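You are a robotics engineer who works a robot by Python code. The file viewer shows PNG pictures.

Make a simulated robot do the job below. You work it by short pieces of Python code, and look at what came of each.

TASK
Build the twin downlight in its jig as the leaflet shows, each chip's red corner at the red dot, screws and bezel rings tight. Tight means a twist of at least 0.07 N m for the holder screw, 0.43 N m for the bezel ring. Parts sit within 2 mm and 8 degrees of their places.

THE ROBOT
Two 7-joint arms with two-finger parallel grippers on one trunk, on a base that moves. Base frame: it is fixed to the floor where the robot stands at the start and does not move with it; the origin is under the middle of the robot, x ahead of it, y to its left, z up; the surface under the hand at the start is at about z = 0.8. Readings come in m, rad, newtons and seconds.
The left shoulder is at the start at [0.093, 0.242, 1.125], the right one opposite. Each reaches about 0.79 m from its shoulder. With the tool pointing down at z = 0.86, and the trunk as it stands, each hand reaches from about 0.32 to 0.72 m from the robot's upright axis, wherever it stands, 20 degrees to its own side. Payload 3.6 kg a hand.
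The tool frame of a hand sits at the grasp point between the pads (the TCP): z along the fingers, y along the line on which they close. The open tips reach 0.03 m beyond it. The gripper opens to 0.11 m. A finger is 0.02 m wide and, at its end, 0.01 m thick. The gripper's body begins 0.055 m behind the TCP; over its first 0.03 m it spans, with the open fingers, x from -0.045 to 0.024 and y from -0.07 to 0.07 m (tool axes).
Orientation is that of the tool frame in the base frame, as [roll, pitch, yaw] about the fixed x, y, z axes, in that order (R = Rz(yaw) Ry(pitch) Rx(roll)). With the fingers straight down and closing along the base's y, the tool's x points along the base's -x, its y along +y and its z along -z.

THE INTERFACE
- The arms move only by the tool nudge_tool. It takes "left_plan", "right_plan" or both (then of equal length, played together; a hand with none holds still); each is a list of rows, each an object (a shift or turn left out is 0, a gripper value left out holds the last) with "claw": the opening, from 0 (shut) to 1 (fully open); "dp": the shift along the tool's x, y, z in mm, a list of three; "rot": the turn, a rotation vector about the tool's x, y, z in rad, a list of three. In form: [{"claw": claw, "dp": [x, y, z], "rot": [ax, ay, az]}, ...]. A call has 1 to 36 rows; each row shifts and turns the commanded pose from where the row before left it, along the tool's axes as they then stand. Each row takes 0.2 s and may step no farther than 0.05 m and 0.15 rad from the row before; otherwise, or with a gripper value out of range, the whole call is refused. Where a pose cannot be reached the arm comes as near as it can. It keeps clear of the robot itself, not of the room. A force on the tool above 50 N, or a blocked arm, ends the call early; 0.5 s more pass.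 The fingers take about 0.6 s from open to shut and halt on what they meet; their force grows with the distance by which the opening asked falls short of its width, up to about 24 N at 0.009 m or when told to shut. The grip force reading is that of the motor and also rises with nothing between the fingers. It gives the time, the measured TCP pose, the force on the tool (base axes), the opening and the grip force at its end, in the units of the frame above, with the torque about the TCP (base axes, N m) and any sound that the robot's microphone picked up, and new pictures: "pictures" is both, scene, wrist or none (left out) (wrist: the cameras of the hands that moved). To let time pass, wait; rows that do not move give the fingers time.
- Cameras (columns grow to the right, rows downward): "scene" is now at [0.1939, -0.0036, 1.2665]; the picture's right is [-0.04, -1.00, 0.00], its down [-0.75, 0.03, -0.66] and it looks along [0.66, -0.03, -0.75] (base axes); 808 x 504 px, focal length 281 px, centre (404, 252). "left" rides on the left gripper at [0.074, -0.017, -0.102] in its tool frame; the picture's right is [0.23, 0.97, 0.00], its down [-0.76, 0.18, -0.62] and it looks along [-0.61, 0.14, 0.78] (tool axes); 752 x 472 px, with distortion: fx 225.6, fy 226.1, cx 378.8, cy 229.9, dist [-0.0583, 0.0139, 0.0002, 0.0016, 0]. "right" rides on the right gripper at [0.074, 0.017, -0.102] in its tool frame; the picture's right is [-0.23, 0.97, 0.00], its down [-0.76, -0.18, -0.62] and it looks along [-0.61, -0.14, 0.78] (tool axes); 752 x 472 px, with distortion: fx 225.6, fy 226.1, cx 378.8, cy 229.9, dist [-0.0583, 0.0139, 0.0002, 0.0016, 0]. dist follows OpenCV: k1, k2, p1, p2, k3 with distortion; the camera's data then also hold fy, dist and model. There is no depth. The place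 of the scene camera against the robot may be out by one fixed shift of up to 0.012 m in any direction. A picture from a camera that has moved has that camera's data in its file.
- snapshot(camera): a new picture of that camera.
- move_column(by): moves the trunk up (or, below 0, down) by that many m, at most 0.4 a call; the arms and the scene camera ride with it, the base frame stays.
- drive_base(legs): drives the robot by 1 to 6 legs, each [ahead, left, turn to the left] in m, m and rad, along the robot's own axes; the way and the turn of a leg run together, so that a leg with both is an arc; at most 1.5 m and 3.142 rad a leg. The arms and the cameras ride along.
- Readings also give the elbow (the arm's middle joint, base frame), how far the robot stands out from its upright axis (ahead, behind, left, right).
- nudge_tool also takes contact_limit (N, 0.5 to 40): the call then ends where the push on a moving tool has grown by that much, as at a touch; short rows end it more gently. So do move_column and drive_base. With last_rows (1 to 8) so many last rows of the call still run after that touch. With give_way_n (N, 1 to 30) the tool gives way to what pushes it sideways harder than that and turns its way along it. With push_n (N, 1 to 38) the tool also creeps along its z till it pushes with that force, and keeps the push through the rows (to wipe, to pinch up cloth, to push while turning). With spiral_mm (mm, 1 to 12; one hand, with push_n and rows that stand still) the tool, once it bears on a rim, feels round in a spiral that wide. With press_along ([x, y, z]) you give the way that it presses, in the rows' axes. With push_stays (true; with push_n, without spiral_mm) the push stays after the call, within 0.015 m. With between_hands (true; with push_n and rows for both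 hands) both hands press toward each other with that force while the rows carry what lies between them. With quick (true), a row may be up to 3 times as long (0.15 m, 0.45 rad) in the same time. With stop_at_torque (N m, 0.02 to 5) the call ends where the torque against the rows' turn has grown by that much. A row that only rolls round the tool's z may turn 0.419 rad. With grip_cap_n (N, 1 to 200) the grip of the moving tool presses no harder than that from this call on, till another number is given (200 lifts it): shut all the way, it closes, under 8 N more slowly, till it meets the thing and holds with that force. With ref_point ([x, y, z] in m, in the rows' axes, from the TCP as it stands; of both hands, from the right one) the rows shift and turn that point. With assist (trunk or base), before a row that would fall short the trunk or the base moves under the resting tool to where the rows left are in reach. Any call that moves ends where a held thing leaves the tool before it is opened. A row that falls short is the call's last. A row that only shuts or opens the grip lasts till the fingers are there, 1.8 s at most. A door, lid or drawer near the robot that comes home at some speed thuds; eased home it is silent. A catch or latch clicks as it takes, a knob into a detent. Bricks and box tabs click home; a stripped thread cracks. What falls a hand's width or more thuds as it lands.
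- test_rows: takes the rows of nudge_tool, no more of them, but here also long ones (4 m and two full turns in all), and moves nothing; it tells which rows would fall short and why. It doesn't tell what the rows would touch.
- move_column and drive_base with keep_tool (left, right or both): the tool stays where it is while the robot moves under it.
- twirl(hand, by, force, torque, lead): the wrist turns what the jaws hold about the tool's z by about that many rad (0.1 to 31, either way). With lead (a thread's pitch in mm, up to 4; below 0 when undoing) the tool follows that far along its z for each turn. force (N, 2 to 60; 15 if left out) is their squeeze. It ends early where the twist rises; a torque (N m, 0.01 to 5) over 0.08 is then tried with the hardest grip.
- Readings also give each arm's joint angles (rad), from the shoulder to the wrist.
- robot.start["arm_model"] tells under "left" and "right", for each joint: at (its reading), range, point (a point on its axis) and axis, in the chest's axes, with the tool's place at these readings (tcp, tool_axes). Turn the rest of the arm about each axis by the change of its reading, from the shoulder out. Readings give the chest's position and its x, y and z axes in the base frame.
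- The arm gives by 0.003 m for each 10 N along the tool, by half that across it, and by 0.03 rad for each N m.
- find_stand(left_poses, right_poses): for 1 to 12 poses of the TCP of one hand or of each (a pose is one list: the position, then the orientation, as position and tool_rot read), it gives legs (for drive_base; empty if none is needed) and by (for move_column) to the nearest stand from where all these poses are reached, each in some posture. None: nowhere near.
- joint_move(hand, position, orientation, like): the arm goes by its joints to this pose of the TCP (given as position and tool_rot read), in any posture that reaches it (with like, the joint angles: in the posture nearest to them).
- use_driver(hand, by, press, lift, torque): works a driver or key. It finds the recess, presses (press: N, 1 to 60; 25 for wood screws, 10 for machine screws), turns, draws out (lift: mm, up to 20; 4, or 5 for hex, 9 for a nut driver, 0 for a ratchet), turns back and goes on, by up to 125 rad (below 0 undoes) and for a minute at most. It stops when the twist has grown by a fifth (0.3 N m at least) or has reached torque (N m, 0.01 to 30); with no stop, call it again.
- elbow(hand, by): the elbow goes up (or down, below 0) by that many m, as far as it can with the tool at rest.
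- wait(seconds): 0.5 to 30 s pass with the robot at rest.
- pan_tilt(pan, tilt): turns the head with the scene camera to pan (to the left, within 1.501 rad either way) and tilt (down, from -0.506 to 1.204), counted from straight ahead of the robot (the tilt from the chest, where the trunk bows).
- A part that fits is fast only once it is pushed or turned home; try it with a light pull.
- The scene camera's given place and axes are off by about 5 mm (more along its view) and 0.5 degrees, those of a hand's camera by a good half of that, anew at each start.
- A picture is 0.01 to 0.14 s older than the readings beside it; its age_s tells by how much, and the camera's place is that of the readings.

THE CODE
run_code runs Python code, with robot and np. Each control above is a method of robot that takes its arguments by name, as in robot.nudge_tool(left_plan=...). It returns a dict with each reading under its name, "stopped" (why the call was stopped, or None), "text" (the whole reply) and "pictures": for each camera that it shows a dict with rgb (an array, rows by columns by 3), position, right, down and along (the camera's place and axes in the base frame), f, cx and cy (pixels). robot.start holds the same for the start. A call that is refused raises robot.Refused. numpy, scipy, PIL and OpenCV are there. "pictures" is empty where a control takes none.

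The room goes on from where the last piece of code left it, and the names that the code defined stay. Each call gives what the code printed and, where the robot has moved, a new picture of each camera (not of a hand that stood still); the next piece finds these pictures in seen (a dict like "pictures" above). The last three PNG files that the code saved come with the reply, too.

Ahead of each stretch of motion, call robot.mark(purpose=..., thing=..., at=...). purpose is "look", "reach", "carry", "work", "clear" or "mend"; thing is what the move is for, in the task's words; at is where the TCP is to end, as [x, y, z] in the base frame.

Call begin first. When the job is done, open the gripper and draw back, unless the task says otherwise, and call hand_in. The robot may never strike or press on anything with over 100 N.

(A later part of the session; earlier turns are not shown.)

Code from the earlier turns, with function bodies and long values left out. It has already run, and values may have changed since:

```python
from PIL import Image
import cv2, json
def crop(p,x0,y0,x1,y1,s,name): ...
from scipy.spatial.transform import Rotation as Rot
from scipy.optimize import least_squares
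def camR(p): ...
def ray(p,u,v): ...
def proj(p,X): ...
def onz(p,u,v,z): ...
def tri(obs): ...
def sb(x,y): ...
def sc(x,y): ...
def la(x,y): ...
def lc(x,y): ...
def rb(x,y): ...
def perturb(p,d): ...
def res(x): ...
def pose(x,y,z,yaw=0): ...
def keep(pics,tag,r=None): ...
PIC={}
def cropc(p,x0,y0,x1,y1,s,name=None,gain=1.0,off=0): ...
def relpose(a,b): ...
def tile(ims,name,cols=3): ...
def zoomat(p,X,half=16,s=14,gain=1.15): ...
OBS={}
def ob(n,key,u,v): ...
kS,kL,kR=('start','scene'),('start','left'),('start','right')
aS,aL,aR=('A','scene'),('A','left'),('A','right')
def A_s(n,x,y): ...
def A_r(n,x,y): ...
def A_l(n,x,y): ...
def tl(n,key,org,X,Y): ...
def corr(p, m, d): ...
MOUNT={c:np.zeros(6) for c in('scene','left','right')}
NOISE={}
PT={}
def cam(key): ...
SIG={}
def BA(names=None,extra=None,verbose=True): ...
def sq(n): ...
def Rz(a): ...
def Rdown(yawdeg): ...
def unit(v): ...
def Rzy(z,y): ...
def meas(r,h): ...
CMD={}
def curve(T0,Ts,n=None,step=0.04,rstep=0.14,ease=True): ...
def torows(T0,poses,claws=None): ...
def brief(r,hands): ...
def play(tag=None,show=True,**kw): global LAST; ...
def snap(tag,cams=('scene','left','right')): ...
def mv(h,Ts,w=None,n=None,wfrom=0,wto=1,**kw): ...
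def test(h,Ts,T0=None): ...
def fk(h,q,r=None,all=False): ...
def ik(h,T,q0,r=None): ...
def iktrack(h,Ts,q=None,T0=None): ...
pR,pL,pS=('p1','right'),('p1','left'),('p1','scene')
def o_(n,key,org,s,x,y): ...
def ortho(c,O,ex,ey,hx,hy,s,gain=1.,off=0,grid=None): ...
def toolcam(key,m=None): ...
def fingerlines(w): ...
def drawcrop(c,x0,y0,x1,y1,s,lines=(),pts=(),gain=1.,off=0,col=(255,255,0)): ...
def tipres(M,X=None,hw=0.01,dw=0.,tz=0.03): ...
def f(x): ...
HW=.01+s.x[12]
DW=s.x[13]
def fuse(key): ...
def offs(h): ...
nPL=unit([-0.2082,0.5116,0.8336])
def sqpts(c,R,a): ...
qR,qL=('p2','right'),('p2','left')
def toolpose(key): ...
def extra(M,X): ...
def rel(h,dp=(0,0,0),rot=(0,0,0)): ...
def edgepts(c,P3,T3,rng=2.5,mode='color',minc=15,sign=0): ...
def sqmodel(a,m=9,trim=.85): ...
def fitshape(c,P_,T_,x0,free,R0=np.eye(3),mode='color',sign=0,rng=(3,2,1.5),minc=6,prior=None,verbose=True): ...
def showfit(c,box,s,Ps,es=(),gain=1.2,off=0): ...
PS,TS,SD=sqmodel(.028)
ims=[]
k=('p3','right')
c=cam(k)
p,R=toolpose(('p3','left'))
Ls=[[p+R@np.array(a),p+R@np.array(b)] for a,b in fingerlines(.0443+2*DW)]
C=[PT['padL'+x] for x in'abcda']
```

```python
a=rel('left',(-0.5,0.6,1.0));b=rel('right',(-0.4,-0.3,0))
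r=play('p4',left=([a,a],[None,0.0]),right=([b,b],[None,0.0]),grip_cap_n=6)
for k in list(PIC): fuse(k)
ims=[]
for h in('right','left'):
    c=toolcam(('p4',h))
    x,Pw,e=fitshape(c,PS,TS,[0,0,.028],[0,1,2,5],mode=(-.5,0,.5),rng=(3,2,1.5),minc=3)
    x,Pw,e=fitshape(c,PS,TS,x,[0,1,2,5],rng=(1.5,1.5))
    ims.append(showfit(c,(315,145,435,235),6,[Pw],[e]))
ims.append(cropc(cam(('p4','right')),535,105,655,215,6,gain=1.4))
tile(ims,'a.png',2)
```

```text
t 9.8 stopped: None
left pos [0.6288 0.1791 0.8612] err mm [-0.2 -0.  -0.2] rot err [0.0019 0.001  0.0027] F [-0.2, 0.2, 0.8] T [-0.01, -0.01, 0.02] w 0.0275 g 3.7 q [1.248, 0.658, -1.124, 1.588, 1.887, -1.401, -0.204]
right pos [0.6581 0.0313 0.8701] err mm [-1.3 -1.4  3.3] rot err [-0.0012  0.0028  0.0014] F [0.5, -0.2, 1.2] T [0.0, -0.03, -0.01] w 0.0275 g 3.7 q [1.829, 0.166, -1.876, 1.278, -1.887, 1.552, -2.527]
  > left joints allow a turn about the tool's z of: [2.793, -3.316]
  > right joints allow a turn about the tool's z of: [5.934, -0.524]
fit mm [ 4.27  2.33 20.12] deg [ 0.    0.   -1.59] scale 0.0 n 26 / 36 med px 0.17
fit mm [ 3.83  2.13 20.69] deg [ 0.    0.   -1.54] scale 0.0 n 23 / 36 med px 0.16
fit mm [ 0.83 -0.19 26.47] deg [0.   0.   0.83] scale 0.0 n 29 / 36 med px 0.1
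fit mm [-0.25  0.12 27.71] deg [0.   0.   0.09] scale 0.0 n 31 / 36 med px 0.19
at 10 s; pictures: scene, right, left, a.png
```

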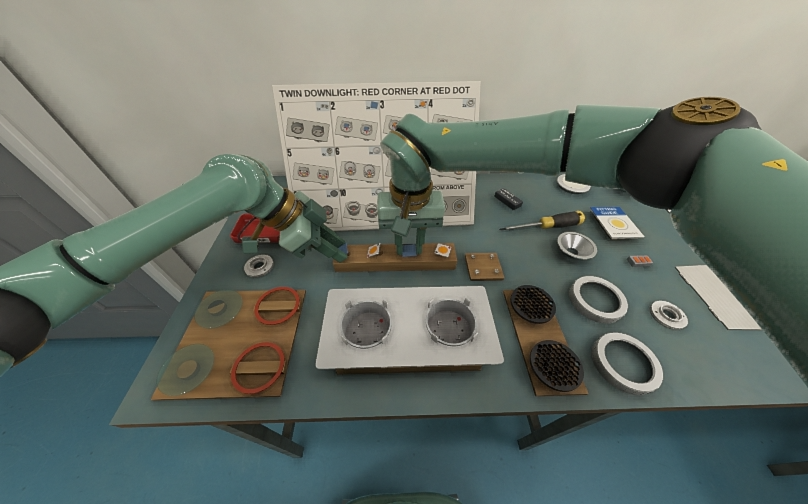

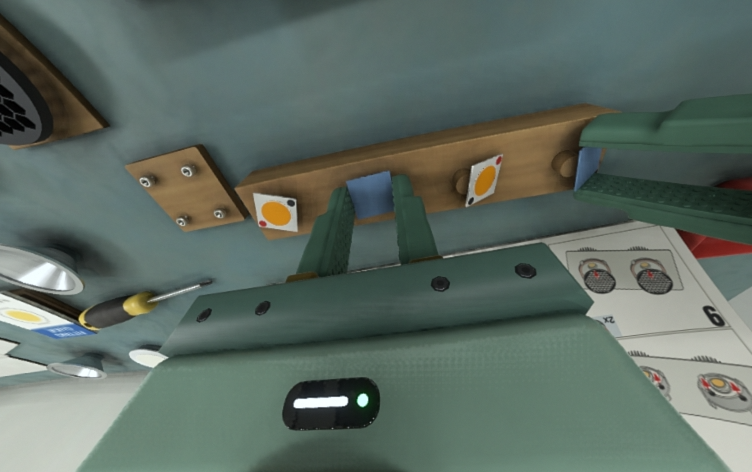

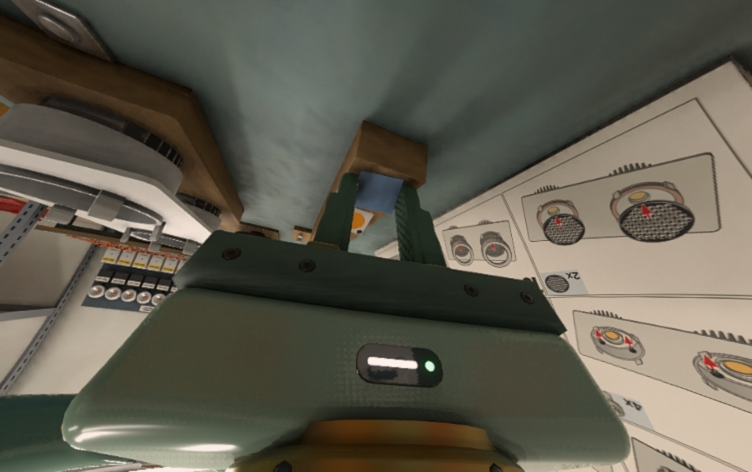

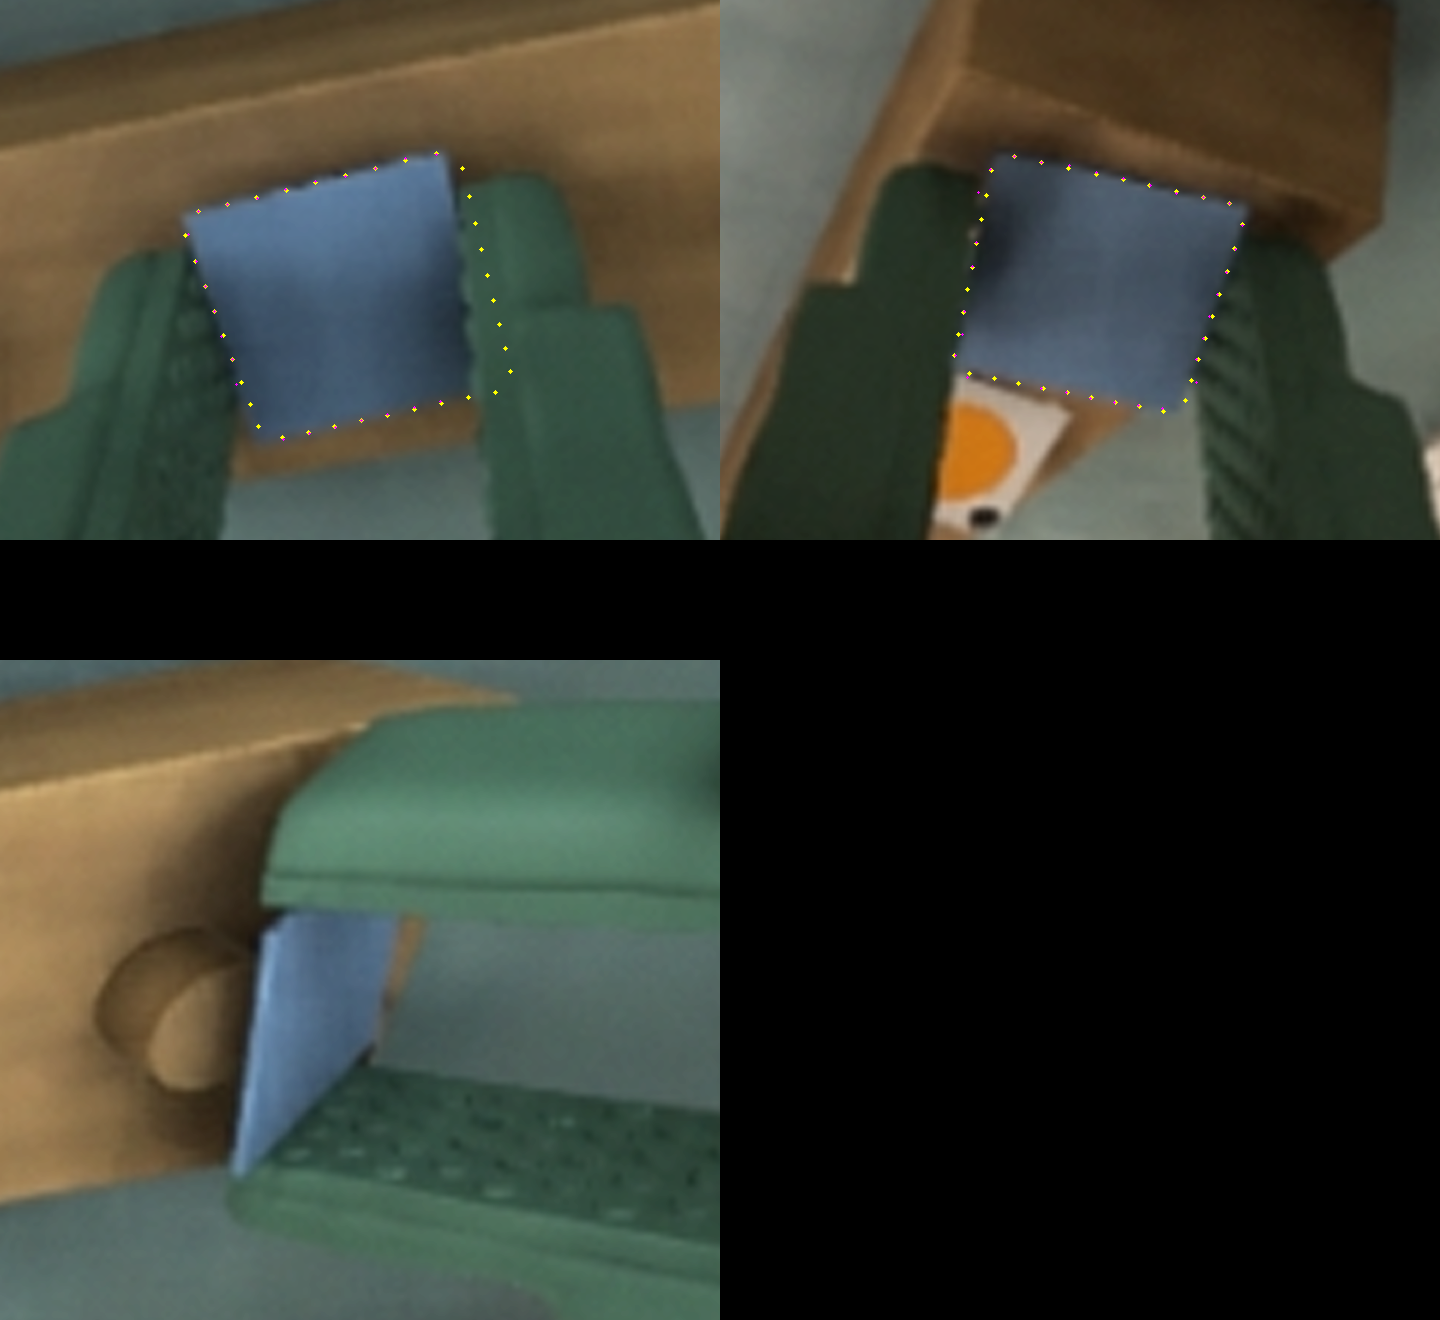

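```python
def resync(h,last=6):
    d,a=offs(h);d=d[-last:].mean(0);a=a[-last:].mean(0);Ra=Rot.from_rotvec(a).as_matrix()
    CMD[h]=[CMD[h][0]+d,Ra@CMD[h][1]]
    for k,q in PIC.items():
        if k[1]==h and 'cmd' in q: q['cmd']=[q['cmd'][0]+d,Ra@q['cmd'][1]]
    print('resync',h,d*1e3,a)
resync('left');resync('right')
wL=(PT['hLL']+PT['hLR'])/2;wR=(PT['hRL']+PT['hRR'])/2;EY=unit((wL-wR)*[1,1,0]);EX=np.cross(EY,[0,0,1.]);YAW=np.degrees(np.arctan2(EX[1],EX[0]));print(wL,wR,YAW)
UP=np.array([0,0,1.])
robot.mark(purpose='carry',thing='thermal pads',at=list(wR+[0,0,.031]))
p,R=CMD['right'];RW=Rdown(YAW)
TR=[(p+[0,0,.022],R),(p*[1,1,0]+[-.04,-.02,.932],RW),(wR*[1,1,0]+[.012,.006,.94],RW),(wR+[0,0,.072],RW),(wR+[0,0,.044],RW)]
p,R=CMD['left']
TL=[(p+.02*nPL+[0,0,.006],R),(np.array([.58,.19,.935]),Rot.from_matrix([R,Rdown(YAW-90)]).mean().as_matrix()),(wL*[1,1,0]+.075*EY+[0,0,.94],Rdown(YAW-90))]
b=mv('right',TR,step=.03);a=mv('left',TL,n=len(b[0]));print(len(b[0]),len(a[0]))
r=play('p5',left=a,right=b)
for k in list(PIC): fuse(k)
cropc(PIC['p5','right'],260,70,500,270,6,'a.png',1.4)
cropc(PIC['p5','left'],240,90,500,270,5.5,'b.png',1.3)
```

```text
resync left [-0.7885 -0.7064  0.3594] [0.0008 0.0001 0.0005]
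resync right [-1.29   -0.4452  2.491 ] [-0.0028  0.0018  0.0006]
[0.4719 0.0694 0.8434] [ 0.4966 -0.0565  0.8433] 11.12584369754784
10 10
t 12.4 stopped: None
left pos [0.4567 0.1452 0.9405] err mm [-0.7  2.3  0.5] rot err [-0.0005 -0.0027 -0.002 ] F [0.8, 0.3, -0.7] T [-0.03, -0.03, -0.01] w 0.0275 g 3.7 q [1.744, 0.648, -1.513, 2.225, 2.222, -1.976, 0.642]
right pos [ 0.495  -0.0571  0.8871] err mm [-1.6 -0.6 -0.2] rot err [0.0012 0.0023 0.0004] F [-0.3, 0.3, -0.3] T [0.01, 0.01, -0.02] w 0.0275 g 4.6 q [1.89, 0.499, -1.859, 2.169, -2.084, 1.573, -1.937]
  > left joints allow a turn about the tool's z of: [4.189, -3.142]
  > right joints allow a turn about the tool's z of: [5.411, -1.222]
at 12 s; pictures: scene, right, left, a.png, b.png
```

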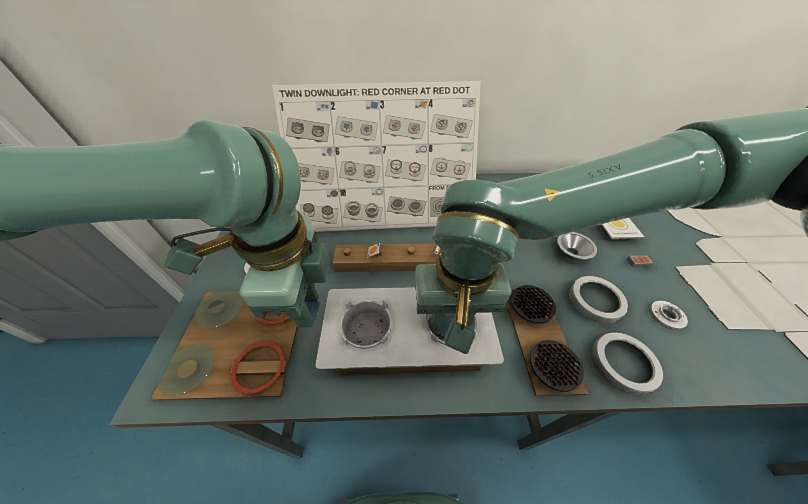

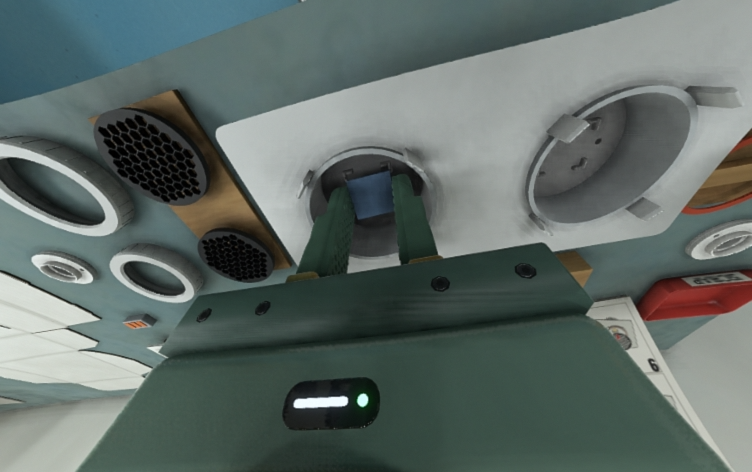

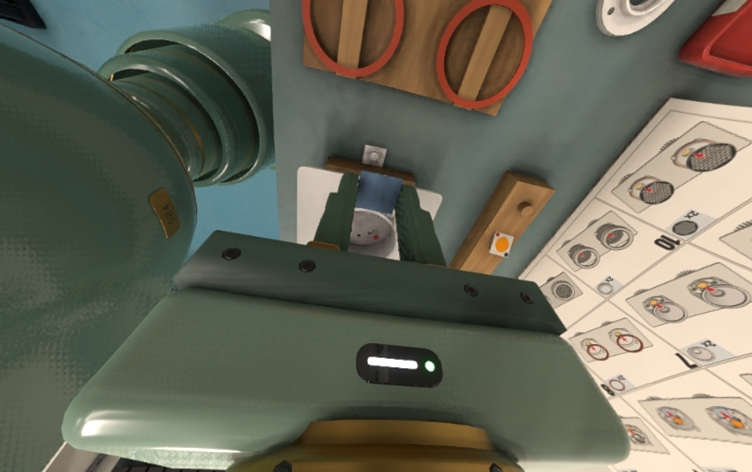

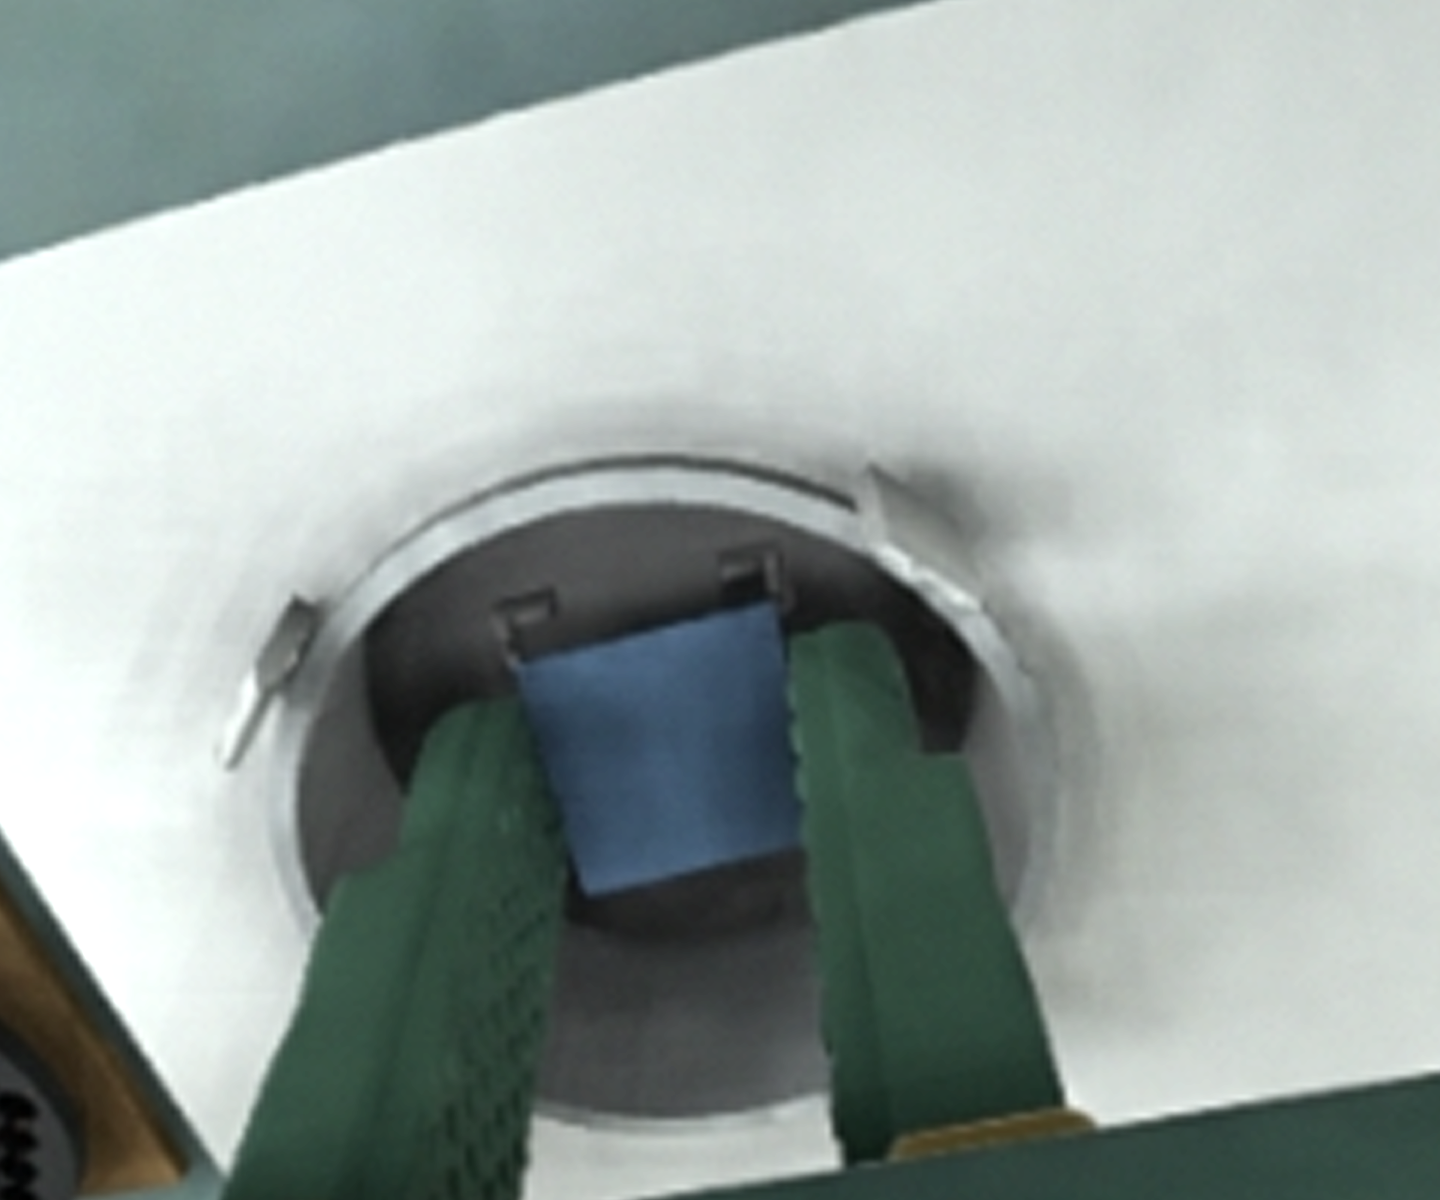

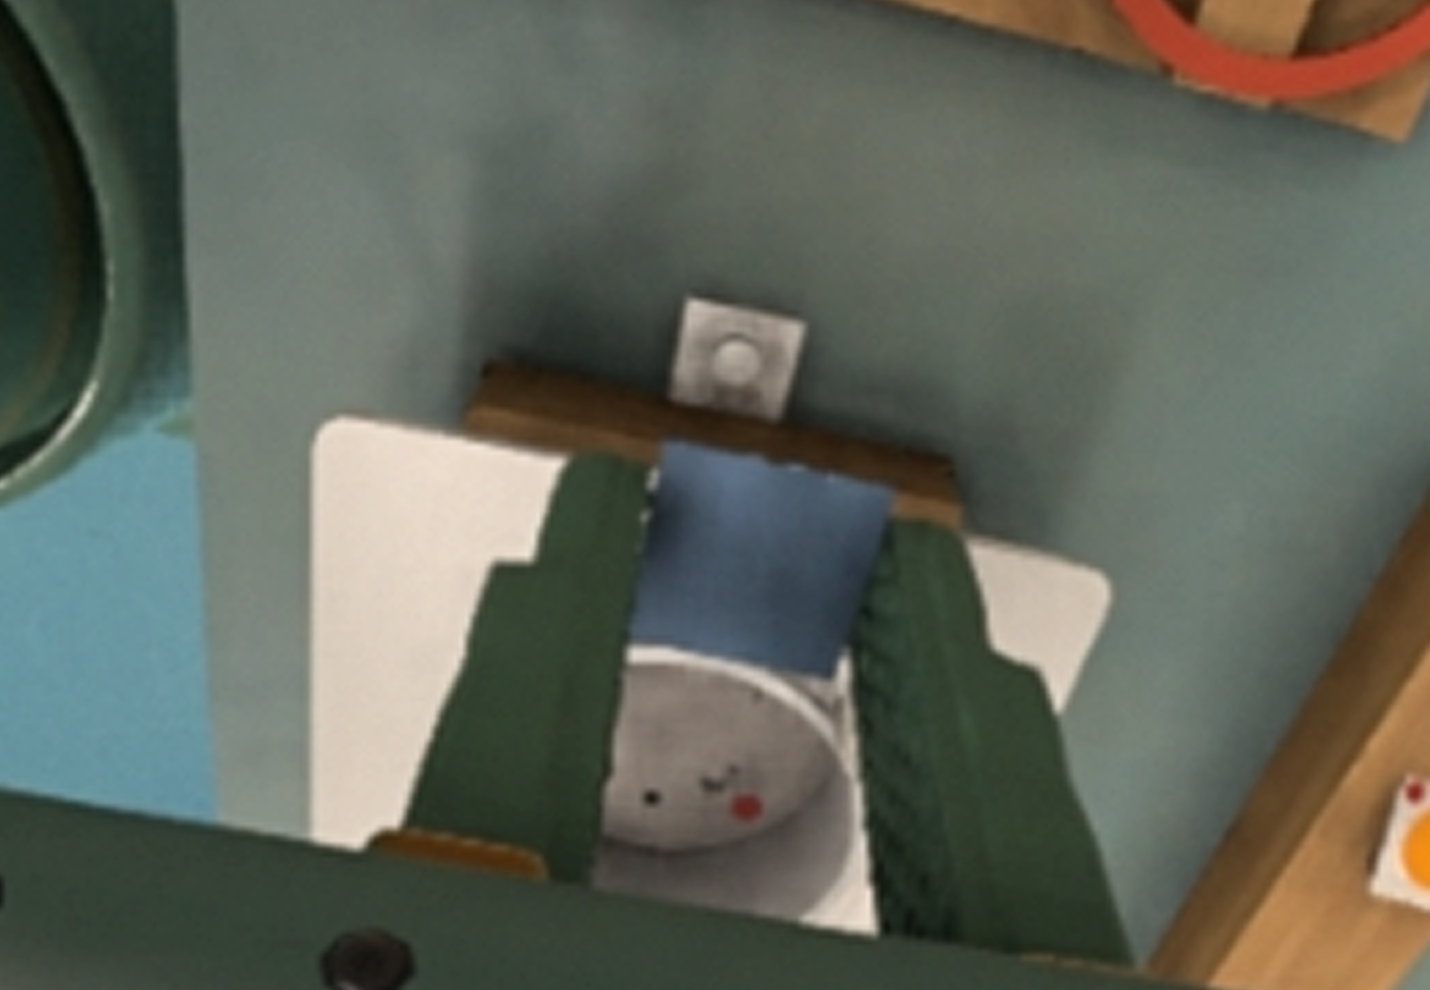

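```python
for k in [k for k in PIC if k[0]=='p5']: pass
o_('hLR',('p5','left'),(240,90),5.5,651,798);o_('reddotL',('p5','left'),(240,90),5.5,746,807)
HN=['cx','cy','yaw','zf','s','zr','ri','zp','a','b','ho','do']
H=dict(cx=(wL[0]+wR[0])/2,cy=(wL[1]+wR[1])/2,yaw=np.radians(YAW),zf=.8434,s=.064,zr=.8765,ri=.037,zp=.8725,a=.064,b=.13,ho=.022,do=.0205)
def Hpt(H,x,y,z):
    c,s=np.cos(H['yaw']),np.sin(H['yaw']);x=np.asarray(x,float);y=np.asarray(y,float)
    return np.stack([H['cx']+c*x-s*y,H['cy']+s*x+c*y,np.zeros_like(x+y)+z],-1)
def Hcurve(H,kind,t):
    if kind in('rimL','rimR'): return Hpt(H,H['ri']*np.cos(t),(1 if kind=='rimL' else -1)*H['s']+H['ri']*np.sin(t),H['zr'])
    if kind=='pN': return Hpt(H,-H['a']+0*t,t,H['zp'])
    if kind=='pF': return Hpt(H,H['a']+0*t,-t,H['zp'])
    if kind=='pL': return Hpt(H,t,H['b']+0*t,H['zp'])
    if kind=='pR': return Hpt(H,-t,-H['b']+0*t,H['zp'])
HT={'rimL':np.linspace(0,2*np.pi,72,endpoint=False),'rimR':np.linspace(0,2*np.pi,72,endpoint=False),'pN':np.linspace(-.12,.12,25),'pF':np.linspace(-.12,.12,25),'pL':np.linspace(-.055,.055,12),'pR':np.linspace(-.055,.055,12)}
def Hpoints(H):
    d={}
    for n,sg in(('L',1),('R',-1)):
        d['h'+n+'L']=Hpt(H,0,sg*H['s']+H['ho'],H['zf']);d['h'+n+'R']=Hpt(H,0,sg*H['s']-H['ho'],H['zf']);d['reddot'+n]=Hpt(H,H['do'],sg*H['s']-H['do'],H['zf'])
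    return d
ims=[]
for k,box in((('p1','right'),(255,0,640,200)),(('p5','right'),(290,60,750,290)),(('p2','left'),(0,120,260,250))):
    c=cam(k);ims.append(showfit(c,box,1380/(box[2]-box[0]),[Hcurve(H,n,t) for n,t in HT.items()],gain=1.1))
for i,n in zip(ims,'abc'): Image.fromarray(i).save(n+'.png')
```

```text
at 12 s; pictures: a.png, b.png, c.png
```

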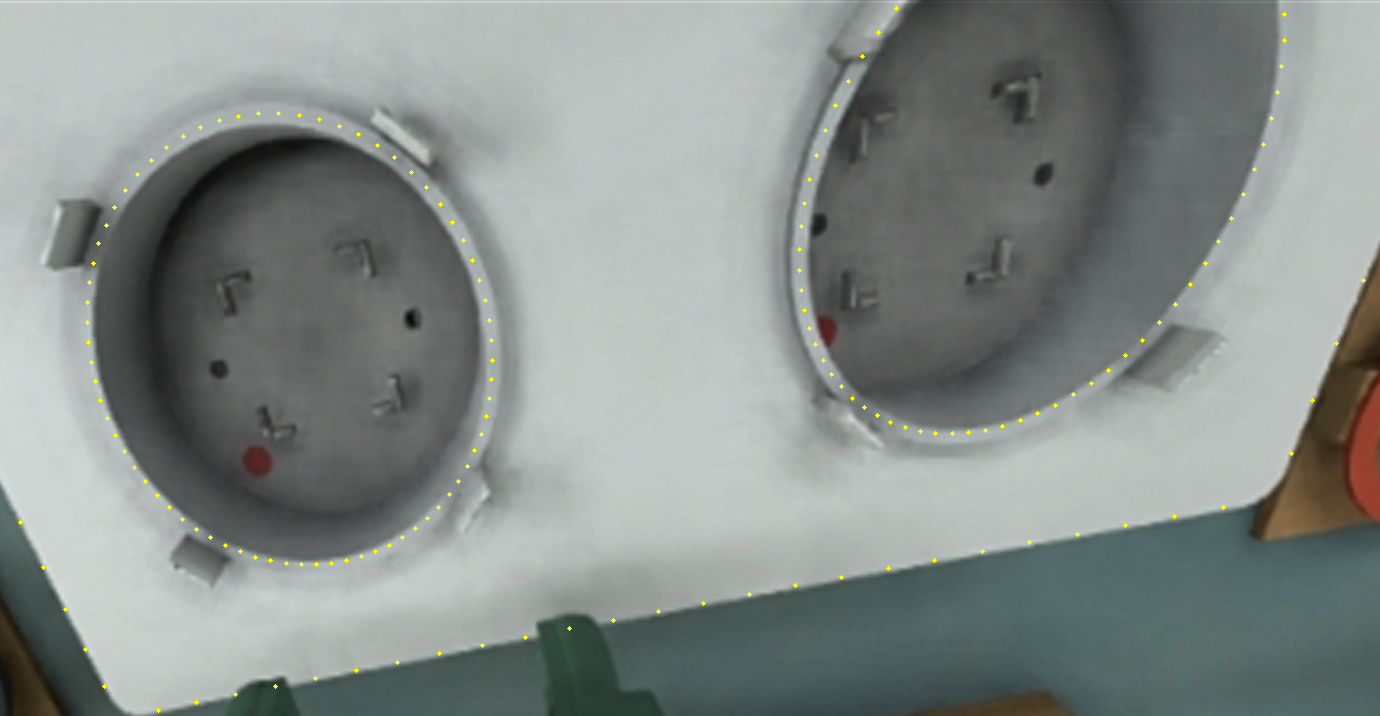

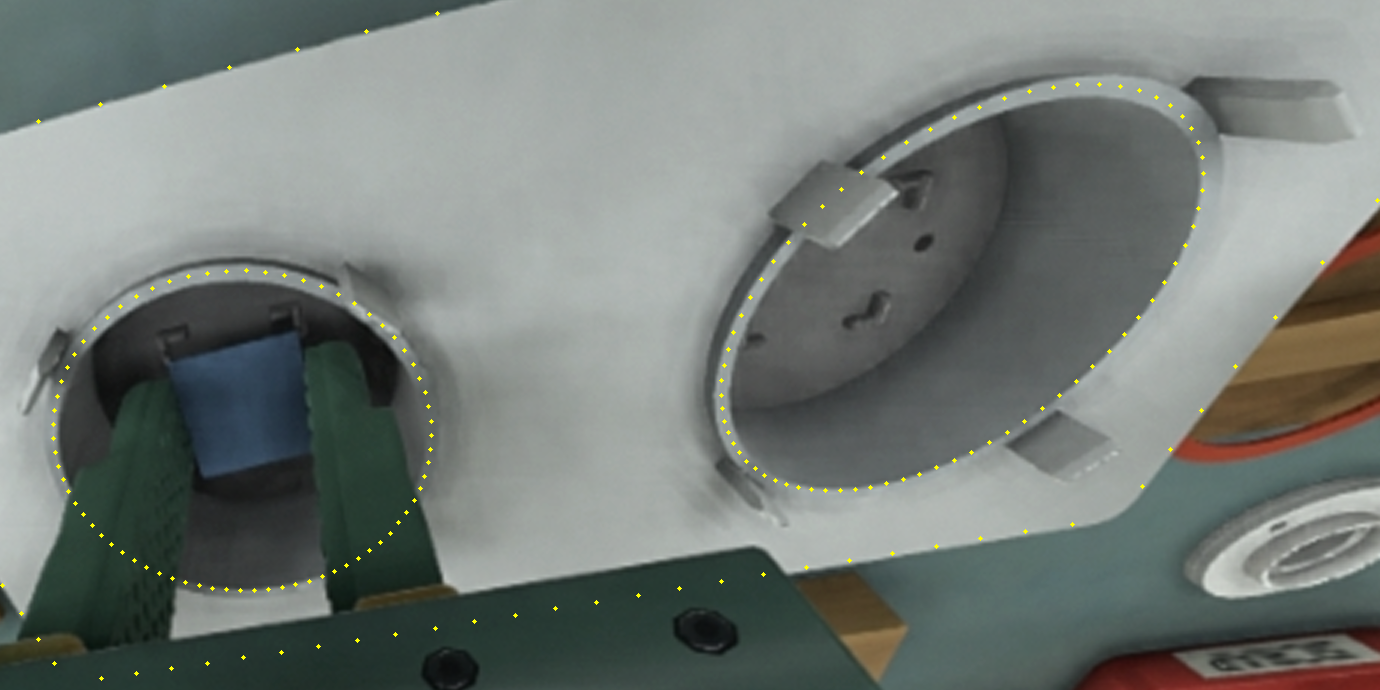

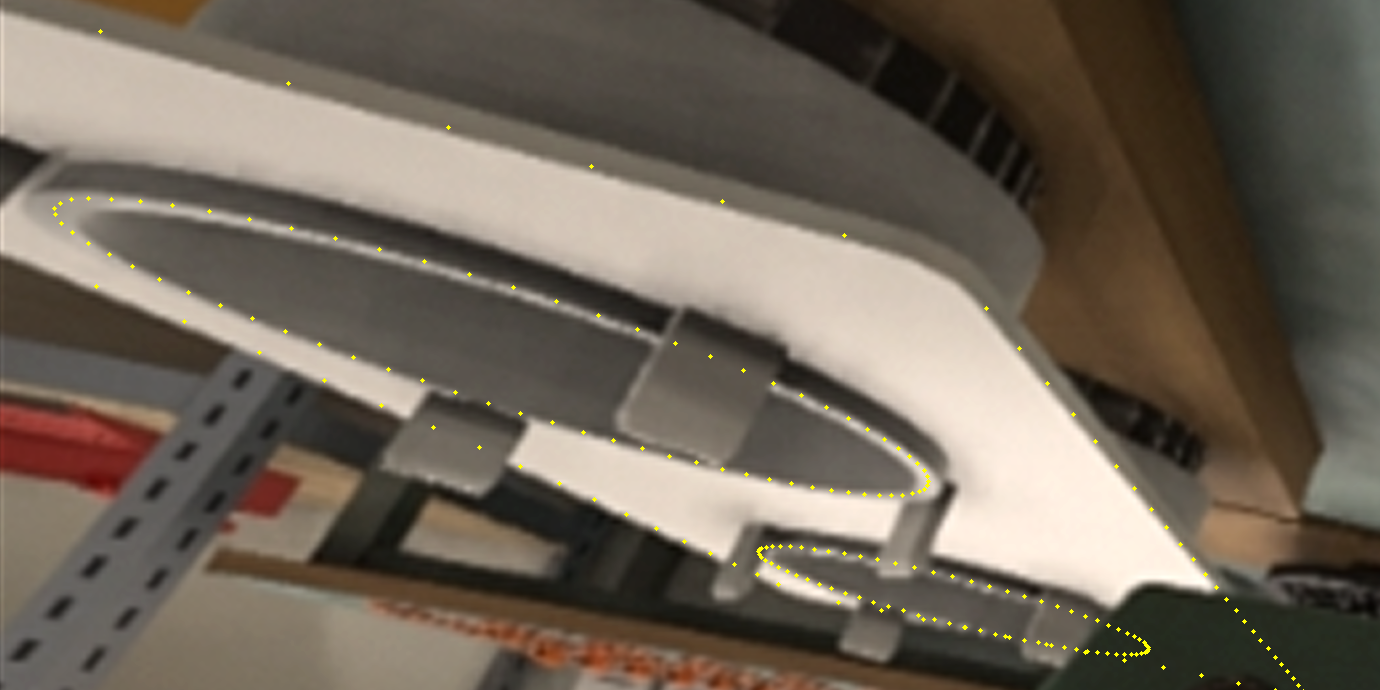

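```python
H['ri']=.0356;H['zp']=.873;H['zr']=.877
for n,x,y in[('hLL',924,242)]: o_(n,('p5','right'),(290,60),3.0,x,y)
def greenmask(c):
    if 'gm' not in PIC[c['tag'],c['cam']]:
        a=cv2.GaussianBlur(c['rgb'].astype(np.float32),(0,0),1.0);wb={'left':(0.93,1,1.08),'right':(1.03,1,1.0),'scene':(.98,1,1.05)}[c['cam']];a=a*np.array(wb,np.float32)
        m=((a[...,1]-a[...,0])>0.2*a[...,1])&((a[...,1]-a[...,2])>0.1*a[...,1])
        PIC[c['tag'],c['cam']]['gm']=cv2.dilate(m.astype(np.uint8),np.ones((7,7),np.uint8))>0
    return PIC[c['tag'],c['cam']]['gm']
def notgreen(c,e):
    g=greenmask(c);i=np.clip(np.round(e).astype(int),0,[g.shape[1]-1,g.shape[0]-1]);return ~g[i[:,1],i[:,0]]
def infront(c,P_):
    q=(P_-c['position'])@camR(c).T;return (q[:,2]>0.02)&(np.hypot(q[:,0],q[:,1])<2.1*q[:,2])
EDG={}
def Hedges(key,rng=2.5,kinds=None):
    c=cam(key);out={}
    for n,t in HT.items():
        if kinds and n not in kinds: continue
        P_=Hcurve(H,n,t);T_=Hcurve(H,n,t+1e-4)-P_;T_/=np.linalg.norm(T_,axis=1)[:,None]
        e,nn,ok,b=edgepts(c,P_,T_,rng=rng,mode=(1/3,1/3,1/3),sign=-1,minc=9)
        ok&=notgreen(c,e)&infront(c,P_)
        if n.startswith('rim'): ok&=np.abs(((t-np.pi/4+np.pi/4)%(np.pi/2))-np.pi/4)>0.0
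        if ok.sum()>=3: out[n]=(t[ok],e[ok],nn[ok])
    EDG[key]=out
def Hres(H,c,ed):
    return np.concatenate([((proj(c,Hcurve(H,n,t))-e)*nn).sum(1)/(0.6 if n[0]=='r' else 0.7) for n,(t,e,nn) in ed.items()]) if ed else np.zeros(0)
from scipy.sparse import lil_matrix
def BA2(verbose=True):
    hp=Hpoints(H);names=[n for n in OBS if len(OBS[n])>=2 and n not in hp and not n.startswith('plate')];alln=names+list(hp)
    keys=sorted({k for n in alln for k,_,_ in OBS[n]}|set(EDG));ki={k:i for i,k in enumerate(keys)};cs=['scene','left','right']
    per={k:np.array([(i,u,v,SIG.get(n,0.4)) for i,n in enumerate(alln) for kk,u,v in OBS[n] if kk==k]).reshape(-1,4) for k in keys}
    nh=18+6*len(keys);n0=nh+len(HN)
    def res(x):
        Hh=dict(zip(HN,x[nh:n0]));X=np.r_[x[n0:].reshape(-1,3),np.array(list(Hpoints(Hh).values()))];r=[]
        for k in keys:
            c=corr(PIC[k],x[6*cs.index(k[1]):][:6],x[18+6*ki[k]:][:6]);a=per[k]
            if len(a): r.append(((proj(c,X[a[:,0].astype(int)])-a[:,1:3])/a[:,3:4]).ravel())
            if k in EDG: r.append(Hres(Hh,c,EDG[k]))
        r.append(x[:18]/np.r_[[.008]*3,[.007]*3,[.003]*3,[.004]*3,[.003]*3,[.004]*3])
        r.append((x[18:nh].reshape(-1,6)/np.r_[[.0005]*3,[.0012]*3]).ravel())
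        r.append(extra({c:x[6*i:6*i+6] for i,c in enumerate(cs)},dict(zip(alln,X))))
        return np.concatenate(r)
    x0=np.concatenate([MOUNT[c] for c in cs]+[NOISE.get(k,np.zeros(6)) for k in keys]+[[H[n] for n in HN]]+[PT[n] if n in PT else tri([(cam(k),u,v) for k,u,v in OBS[n]])[0] for n in names])
    s=least_squares(res,x0,x_scale=0.003,loss='soft_l1',f_scale=1.5,max_nfev=12)
    for i,c in enumerate(cs): MOUNT[c]=s.x[6*i:6*i+6]
    for k in keys: NOISE[k]=s.x[18+6*ki[k]:][:6]
    H.update(zip(HN,s.x[nh:n0]))
    for n,X in zip(names,s.x[n0:].reshape(-1,3)): PT[n]=X
    PT.update(Hpoints(H))
    if verbose: print('rms',np.sqrt(np.mean(s.fun**2)),MOUNT,'\n',{k:round(float(v),5) for k,v in H.items()})
    return s
import time;t0=time.time()
EK=[kS,kL,kR,aS,aL,aR,pR,pL,qL,('p5','right'),('p5','left')]
for k in EK: Hedges(k,3)
BA2()
for k in EK: Hedges(k,1.5)
BA2();print(time.time()-t0)
for k in EK: print(k,np.round(NOISE[k]*1e3,1),{n:(len(v[0]),round(float(np.median(Hres(H,cam(k),{n:v})*.6)),2),round(float(np.median(np.abs(Hres(H,cam(k),{n:v})*.6))),2)) for n,v in EDG[k].items()})
for n in Hpoints(H): print(n,[(k,np.round(proj(cam(k),PT[n])[0]-[u,v],1)) for k,u,v in OBS[n] if k[0] in('p1','p5')])
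print(np.round(tipres(MOUNT,hw=HW,dw=DW)*.3,2))
```

```text
rms 0.5620956478621398 {'scene': array([ 0.0017,  0.0078, -0.0036,  0.0009,  0.0038, -0.0079]), 'left': array([ 0.0008,  0.0038, -0.0043,  0.0022, -0.0007,  0.002 ]), 'right': array([ 0.0041,  0.0001,  0.0022, -0.0029,  0.0047, -0.0009])} 
 {'cx': 0.48437, 'cy': 0.0064, 'yaw': 0.19554, 'zf': 0.84319, 's': 0.06422, 'zr': 0.87706, 'ri': 0.03581, 'zp': 0.87297, 'a': 0.06437, 'b': 0.13012, 'ho': 0.02204, 'do': 0.02038}
rms 0.43595693230543864 {'scene': array([ 0.002 ,  0.0077, -0.0037,  0.0007,  0.0032, -0.0079]), 'left': array([ 0.0007,  0.004 , -0.0042,  0.003 , -0.0005,  0.002 ]), 'right': array([ 0.004 ,  0.0001,  0.0022, -0.0027,  0.0048, -0.0009])} 
 {'cx': 0.48434, 'cy': 0.0064, 'yaw': 0.1955, 'zf': 0.84319, 's': 0.06423, 'zr': 0.87708, 'ri': 0.0358, 'zp': 0.87297, 'a': 0.06436, 'b': 0.13013, 'ho': 0.02205, 'do': 0.02038}
46.48570537567139
('start', 'scene') [ 0.3 -0.3  0.1 -0.7 -0.1 -0.1] {'rimL': (67, -0.08, 0.12), 'rimR': (64, -0.03, 0.09), 'pN': (25, -0.31, 0.31), 'pF': (25, -0.03, 0.08), 'pL': (12, -0.03, 0.09), 'pR': (12, -0.09, 0.09)}
('start', 'left') [ 0.4  0.8 -0.4  0.5 -0.3  0.5] {'rimL': (66, -0.02, 0.08), 'rimR': (67, -0.07, 0.07), 'pN': (25, -0.06, 0.08), 'pF': (22, -0.04, 0.08), 'pL': (12, -0.19, 0.19), 'pR': (12, -0.03, 0.1)}
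('start', 'right') [-0.2 -0.3 -0.1 -0.1  0.4 -0.5] {'rimL': (66, -0.11, 0.12), 'rimR': (68, -0.11, 0.13), 'pN': (25, -0.08, 0.08), 'pF': (25, -0.02, 0.04), 'pL': (12, -0.03, 0.06), 'pR': (12, -0.01, 0.03)}
('A', 'scene') [-0.4  0.2 -0.1  0.4  0.1  0.1] {'rimL': (67, -0.01, 0.07), 'rimR': (66, -0.03, 0.1), 'pN': (25, -0.13, 0.13), 'pF': (25, -0.08, 0.09), 'pL': (12, -0.02, 0.05), 'pR': (12, -0.01, 0.03)}
('A', 'left') [ 0.3 -0.1 -0.2  0.2  0.5 -0.3] {'rimL': (68, -0.03, 0.07), 'rimR': (37, 0.02, 0.11), 'pF': (25, -0.02, 0.04), 'pL': (11, -0.13, 0.13), 'pR': (5, -0.01, 0.07)}
('A', 'right') [-0.6  0.4  0.5  0.9 -0.   0.4] {'rimL': (65, -0.02, 0.07), 'rimR': (65, -0.13, 0.14), 'pN': (14, 0.03, 0.05), 'pF': (25, -0.02, 0.04), 'pL': (10, -0.06, 0.09), 'pR': (12, 0.02, 0.06)}
('p1', 'right') [-0.2 -0.4 -0.1 -1.3  0.1  0.5] {'rimL': (48, 0.13, 0.14), 'rimR': (66, 0.06, 0.08), 'pF': (22, 0.11, 0.11), 'pL': (7, 0.21, 0.21), 'pR': (12, 0.1, 0.1)}
('p1', 'left') [-0.7 -0.2  0.1 -0.2 -0.4  0. ] {'rimL': (64, -0.09, 0.1), 'rimR': (60, -0.37, 0.37), 'pN': (25, -0.13, 0.13), 'pF': (25, -0.2, 0.2), 'pL': (12, 0.14, 0.14), 'pR': (11, -0.1, 0.13)}
('p2', 'left') [ 0.5  0.6  0.  -0.1  0.9 -0.2] {'rimL': (65, -0.08, 0.13), 'rimR': (34, -0.34, 0.38), 'pN': (14, -0.14, 0.14), 'pF': (12, 0.05, 0.1), 'pL': (6, 0.03, 0.05), 'pR': (5, -0.26, 0.43)}
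('p5', 'right') [-0.1 -0.1 -0.  -0.5 -0.3  0.4] {'rimL': (64, 0.1, 0.11), 'rimR': (43, 0.12, 0.16), 'pN': (19, 0.26, 0.26), 'pF': (7, 0.01, 0.02), 'pL': (6, 0.15, 0.15), 'pR': (9, -0.09, 0.09)}
('p5', 'left') [ 0.6 -0.7  0.3 -0.6 -0.7  0.1] {'rimL': (26, 0.04, 0.07), 'pN': (8, -0.01, 0.02), 'pL': (5, 0.05, 0.06)}
hLL [(('p1', 'right'), array([0.2, 0. ])), (('p5', 'right'), array([-0.1,  0.3]))]
hLR [(('p1', 'right'), array([-0.1,  0.7])), (('p5', 'left'), array([ 0.2, -0.1]))]
reddotL [(('p5', 'left'), array([-0.1,  0.1]))]
hRL [(('p1', 'right'), array([0.1, 0.2]))]
hRR [(('p1', 'right'), array([0.2, 0.1]))]
reddotR [(('p1', 'right'), array([-0.1, -0. ]))]
[-0.13 -0.52  0.1  -0.09 -0.19  0.19  0.05  0.03  0.13 -0.11  0.24  0.46 -0.09  0.16 -0.17 -0.02 -0.31  0.15 -0.05  0.26 -0.08 -0.12  0.06 -0.42  0.31  0.27
  0.09 -0.87]
at 12 s; pictures: none, as the robot has not moved
```

```python
HN.append('eb');H['eb']=0.
def Hres(H,c,ed):
    return np.concatenate([(((proj(c,Hcurve(H,n,t))-e)*nn).sum(1)+H['eb']*100)/(0.6 if n[0]=='r' else 0.7) for n,(t,e,nn) in ed.items()]) if ed else np.zeros(0)
BA2()
def well(n,z=0.): return Hpt(H,0,(1 if n=='L' else -1)*H['s'],H['zf']+z)
def locate(key,kinds=None,pts=(),verbose=True):
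    fuse(key)
    for g in(3,2,1.5):
        Hedges(key,g,kinds)
        def f(d):
            c=corr(PIC[key],MOUNT[key[1]],d);r=[Hres(H,c,EDG[key])*2,d/np.r_[[.0007]*3,[.0015]*3]]
            for X,u,v in pts: r.append((proj(c,X)[0]-[u,v])/.3)
            return np.concatenate(r)
        s=least_squares(f,NOISE.get(key,np.zeros(6)),x_scale=1e-3,loss='cauchy');NOISE[key]=s.x
    ed=EDG[key] if key in EK else EDG.pop(key)
    if verbose: print('locate',key,np.round(s.x*1e3,2),{n:len(v[0]) for n,v in ed.items()},'med px',round(np.median(np.abs(s.fun))*.3,2))
    return toolpose(key)
def intool(key,X): p,R=toolpose(key);return (np.array(X)-p)@R*1e3
def relang(key):
    p,R=toolpose(key);ex=np.array([np.cos(H['yaw']),np.sin(H['yaw']),0]);v=R.T@ex;u=R.T@-UP
    return round(np.degrees(np.arctan2(v[1],v[0])),2),np.round(np.degrees(u[:2]),2)
k=('p5','right');print(intool(k,well('R')),relang(k));locate(k);print(intool(k,well('R')),relang(k))
def sides(c,z,a=.028,x0=0,y0=0,rng=2.,mode='color',skip=()):
    P_,T_,sd=sqmodel(a,m=15,trim=.9);P_=P_+[x0,y0,z];e,n,ok,b=edgepts(c,P_,T_,rng=rng,mode=mode,minc=4)
    for s_,nm,ax in((0,'+x',0),(2,'-x',0),(1,'+y',1),(3,'-y',1)):
        m=ok&(sd==s_)
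        if m.sum()<2: continue
        Q=np.array([onz(c,u,v,z) for u,v in e[m]])*1e3;print(' ',nm,np.round(Q[:,ax],1),'med',round(np.median(Q[:,ax]),2),'slope deg',round(np.degrees(np.polyfit(Q[:,1-ax],Q[:,ax],1)[0]),2))
sides(toolcam(k),.0278,x0=-.0004)
def brackets(n,z,ins=.0145,leg=.0095):
    Ls=[];yc=(1 if n=='L' else -1)*H['s']
    for sx in(1,-1):
        for sy in(1,-1):
            c_=Hpt(H,sx*ins,yc+sy*ins,H['zf']+z);Ls+=[(c_,Hpt(H,sx*ins,yc+sy*leg,H['zf']+z)),(c_,Hpt(H,sx*leg,yc+sy*ins,H['zf']+z))]
    return Ls
EX=np.array([np.cos(H['yaw']),np.sin(H['yaw']),0]);EY=np.cross(UP,EX);YAW=np.degrees(H['yaw'])
tile([ortho(cam(k),well('R')-.012*EX,EX,EY,10,22,16,3,15,5),ortho(cam(k),well('L')+.016*EY,EX,EY,22,12,16,2.4,30,5),ortho(cam(pR),well('R'),EX,EY,22,22,16,2.4,50,5),ortho(cam(pR),well('L'),EX,EY,22,22,16,2.4,50,5)],'a.png',2)
print(cam(k)['position']-well('R'),cam(pR)['position']-well('R'))
```

```text
rms 0.4127152882230456 {'scene': array([ 0.002 ,  0.0077, -0.0037,  0.0007,  0.0032, -0.0079]), 'left': array([ 0.0007,  0.004 , -0.0043,  0.0031, -0.0004,  0.002 ]), 'right': array([ 0.004 ,  0.0001,  0.0022, -0.0027,  0.0049, -0.0008])} 
 {'cx': 0.48434, 'cy': 0.0064, 'yaw': 0.19549, 'zf': 0.84321, 's': 0.06423, 'zr': 0.87709, 'ri': 0.03599, 'zp': 0.87295, 'a': 0.06417, 'b': 0.12991, 'ho': 0.02206, 'do': 0.02036, 'eb': 0.00206}
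[-1.2633 -1.0684 43.8038] (np.float64(179.99), array([-0.07, -0.11]))
locate ('p5', 'right') [-0.14 -0.11 -0.08 -0.2  -0.4   0.96] {'rimL': 64, 'rimR': 43, 'pN': 19, 'pF': 7, 'pL': 6, 'pR': 9} med px 0.09
[-1.2424 -1.0764 43.7937] (np.float64(180.0), array([-0.06, -0.11]))
  +x [14.3 14.3 14.4 14.3 14.4 14.4 14.6 14.7 14.8 14.8] med 14.43 slope deg 1.89
  -x [-14.6 -14.5 -14.7 -14.7 -14.8 -14.8 -15.  -15.2 -15.1 -15.4 -15.5 -15.5 -15.7 -15.7] med -15.05 slope deg 3.13
  +y [14.  13.9 13.7 14.1 13.4 13.4 13.5 12.9 13. ] med 13.51 slope deg 3.86
  -y [-14.5 -14.4 -14.3 -14.2 -14.2 -13.7 -13.7 -14.  -13.8 -13.9 -13.6 -13.7 -13.6 -13.6] med -13.84 slope deg 2.01
[-0.0755  0.0068  0.1442] [-0.0252  0.029   0.1997]
at 12 s; pictures: a.png
```

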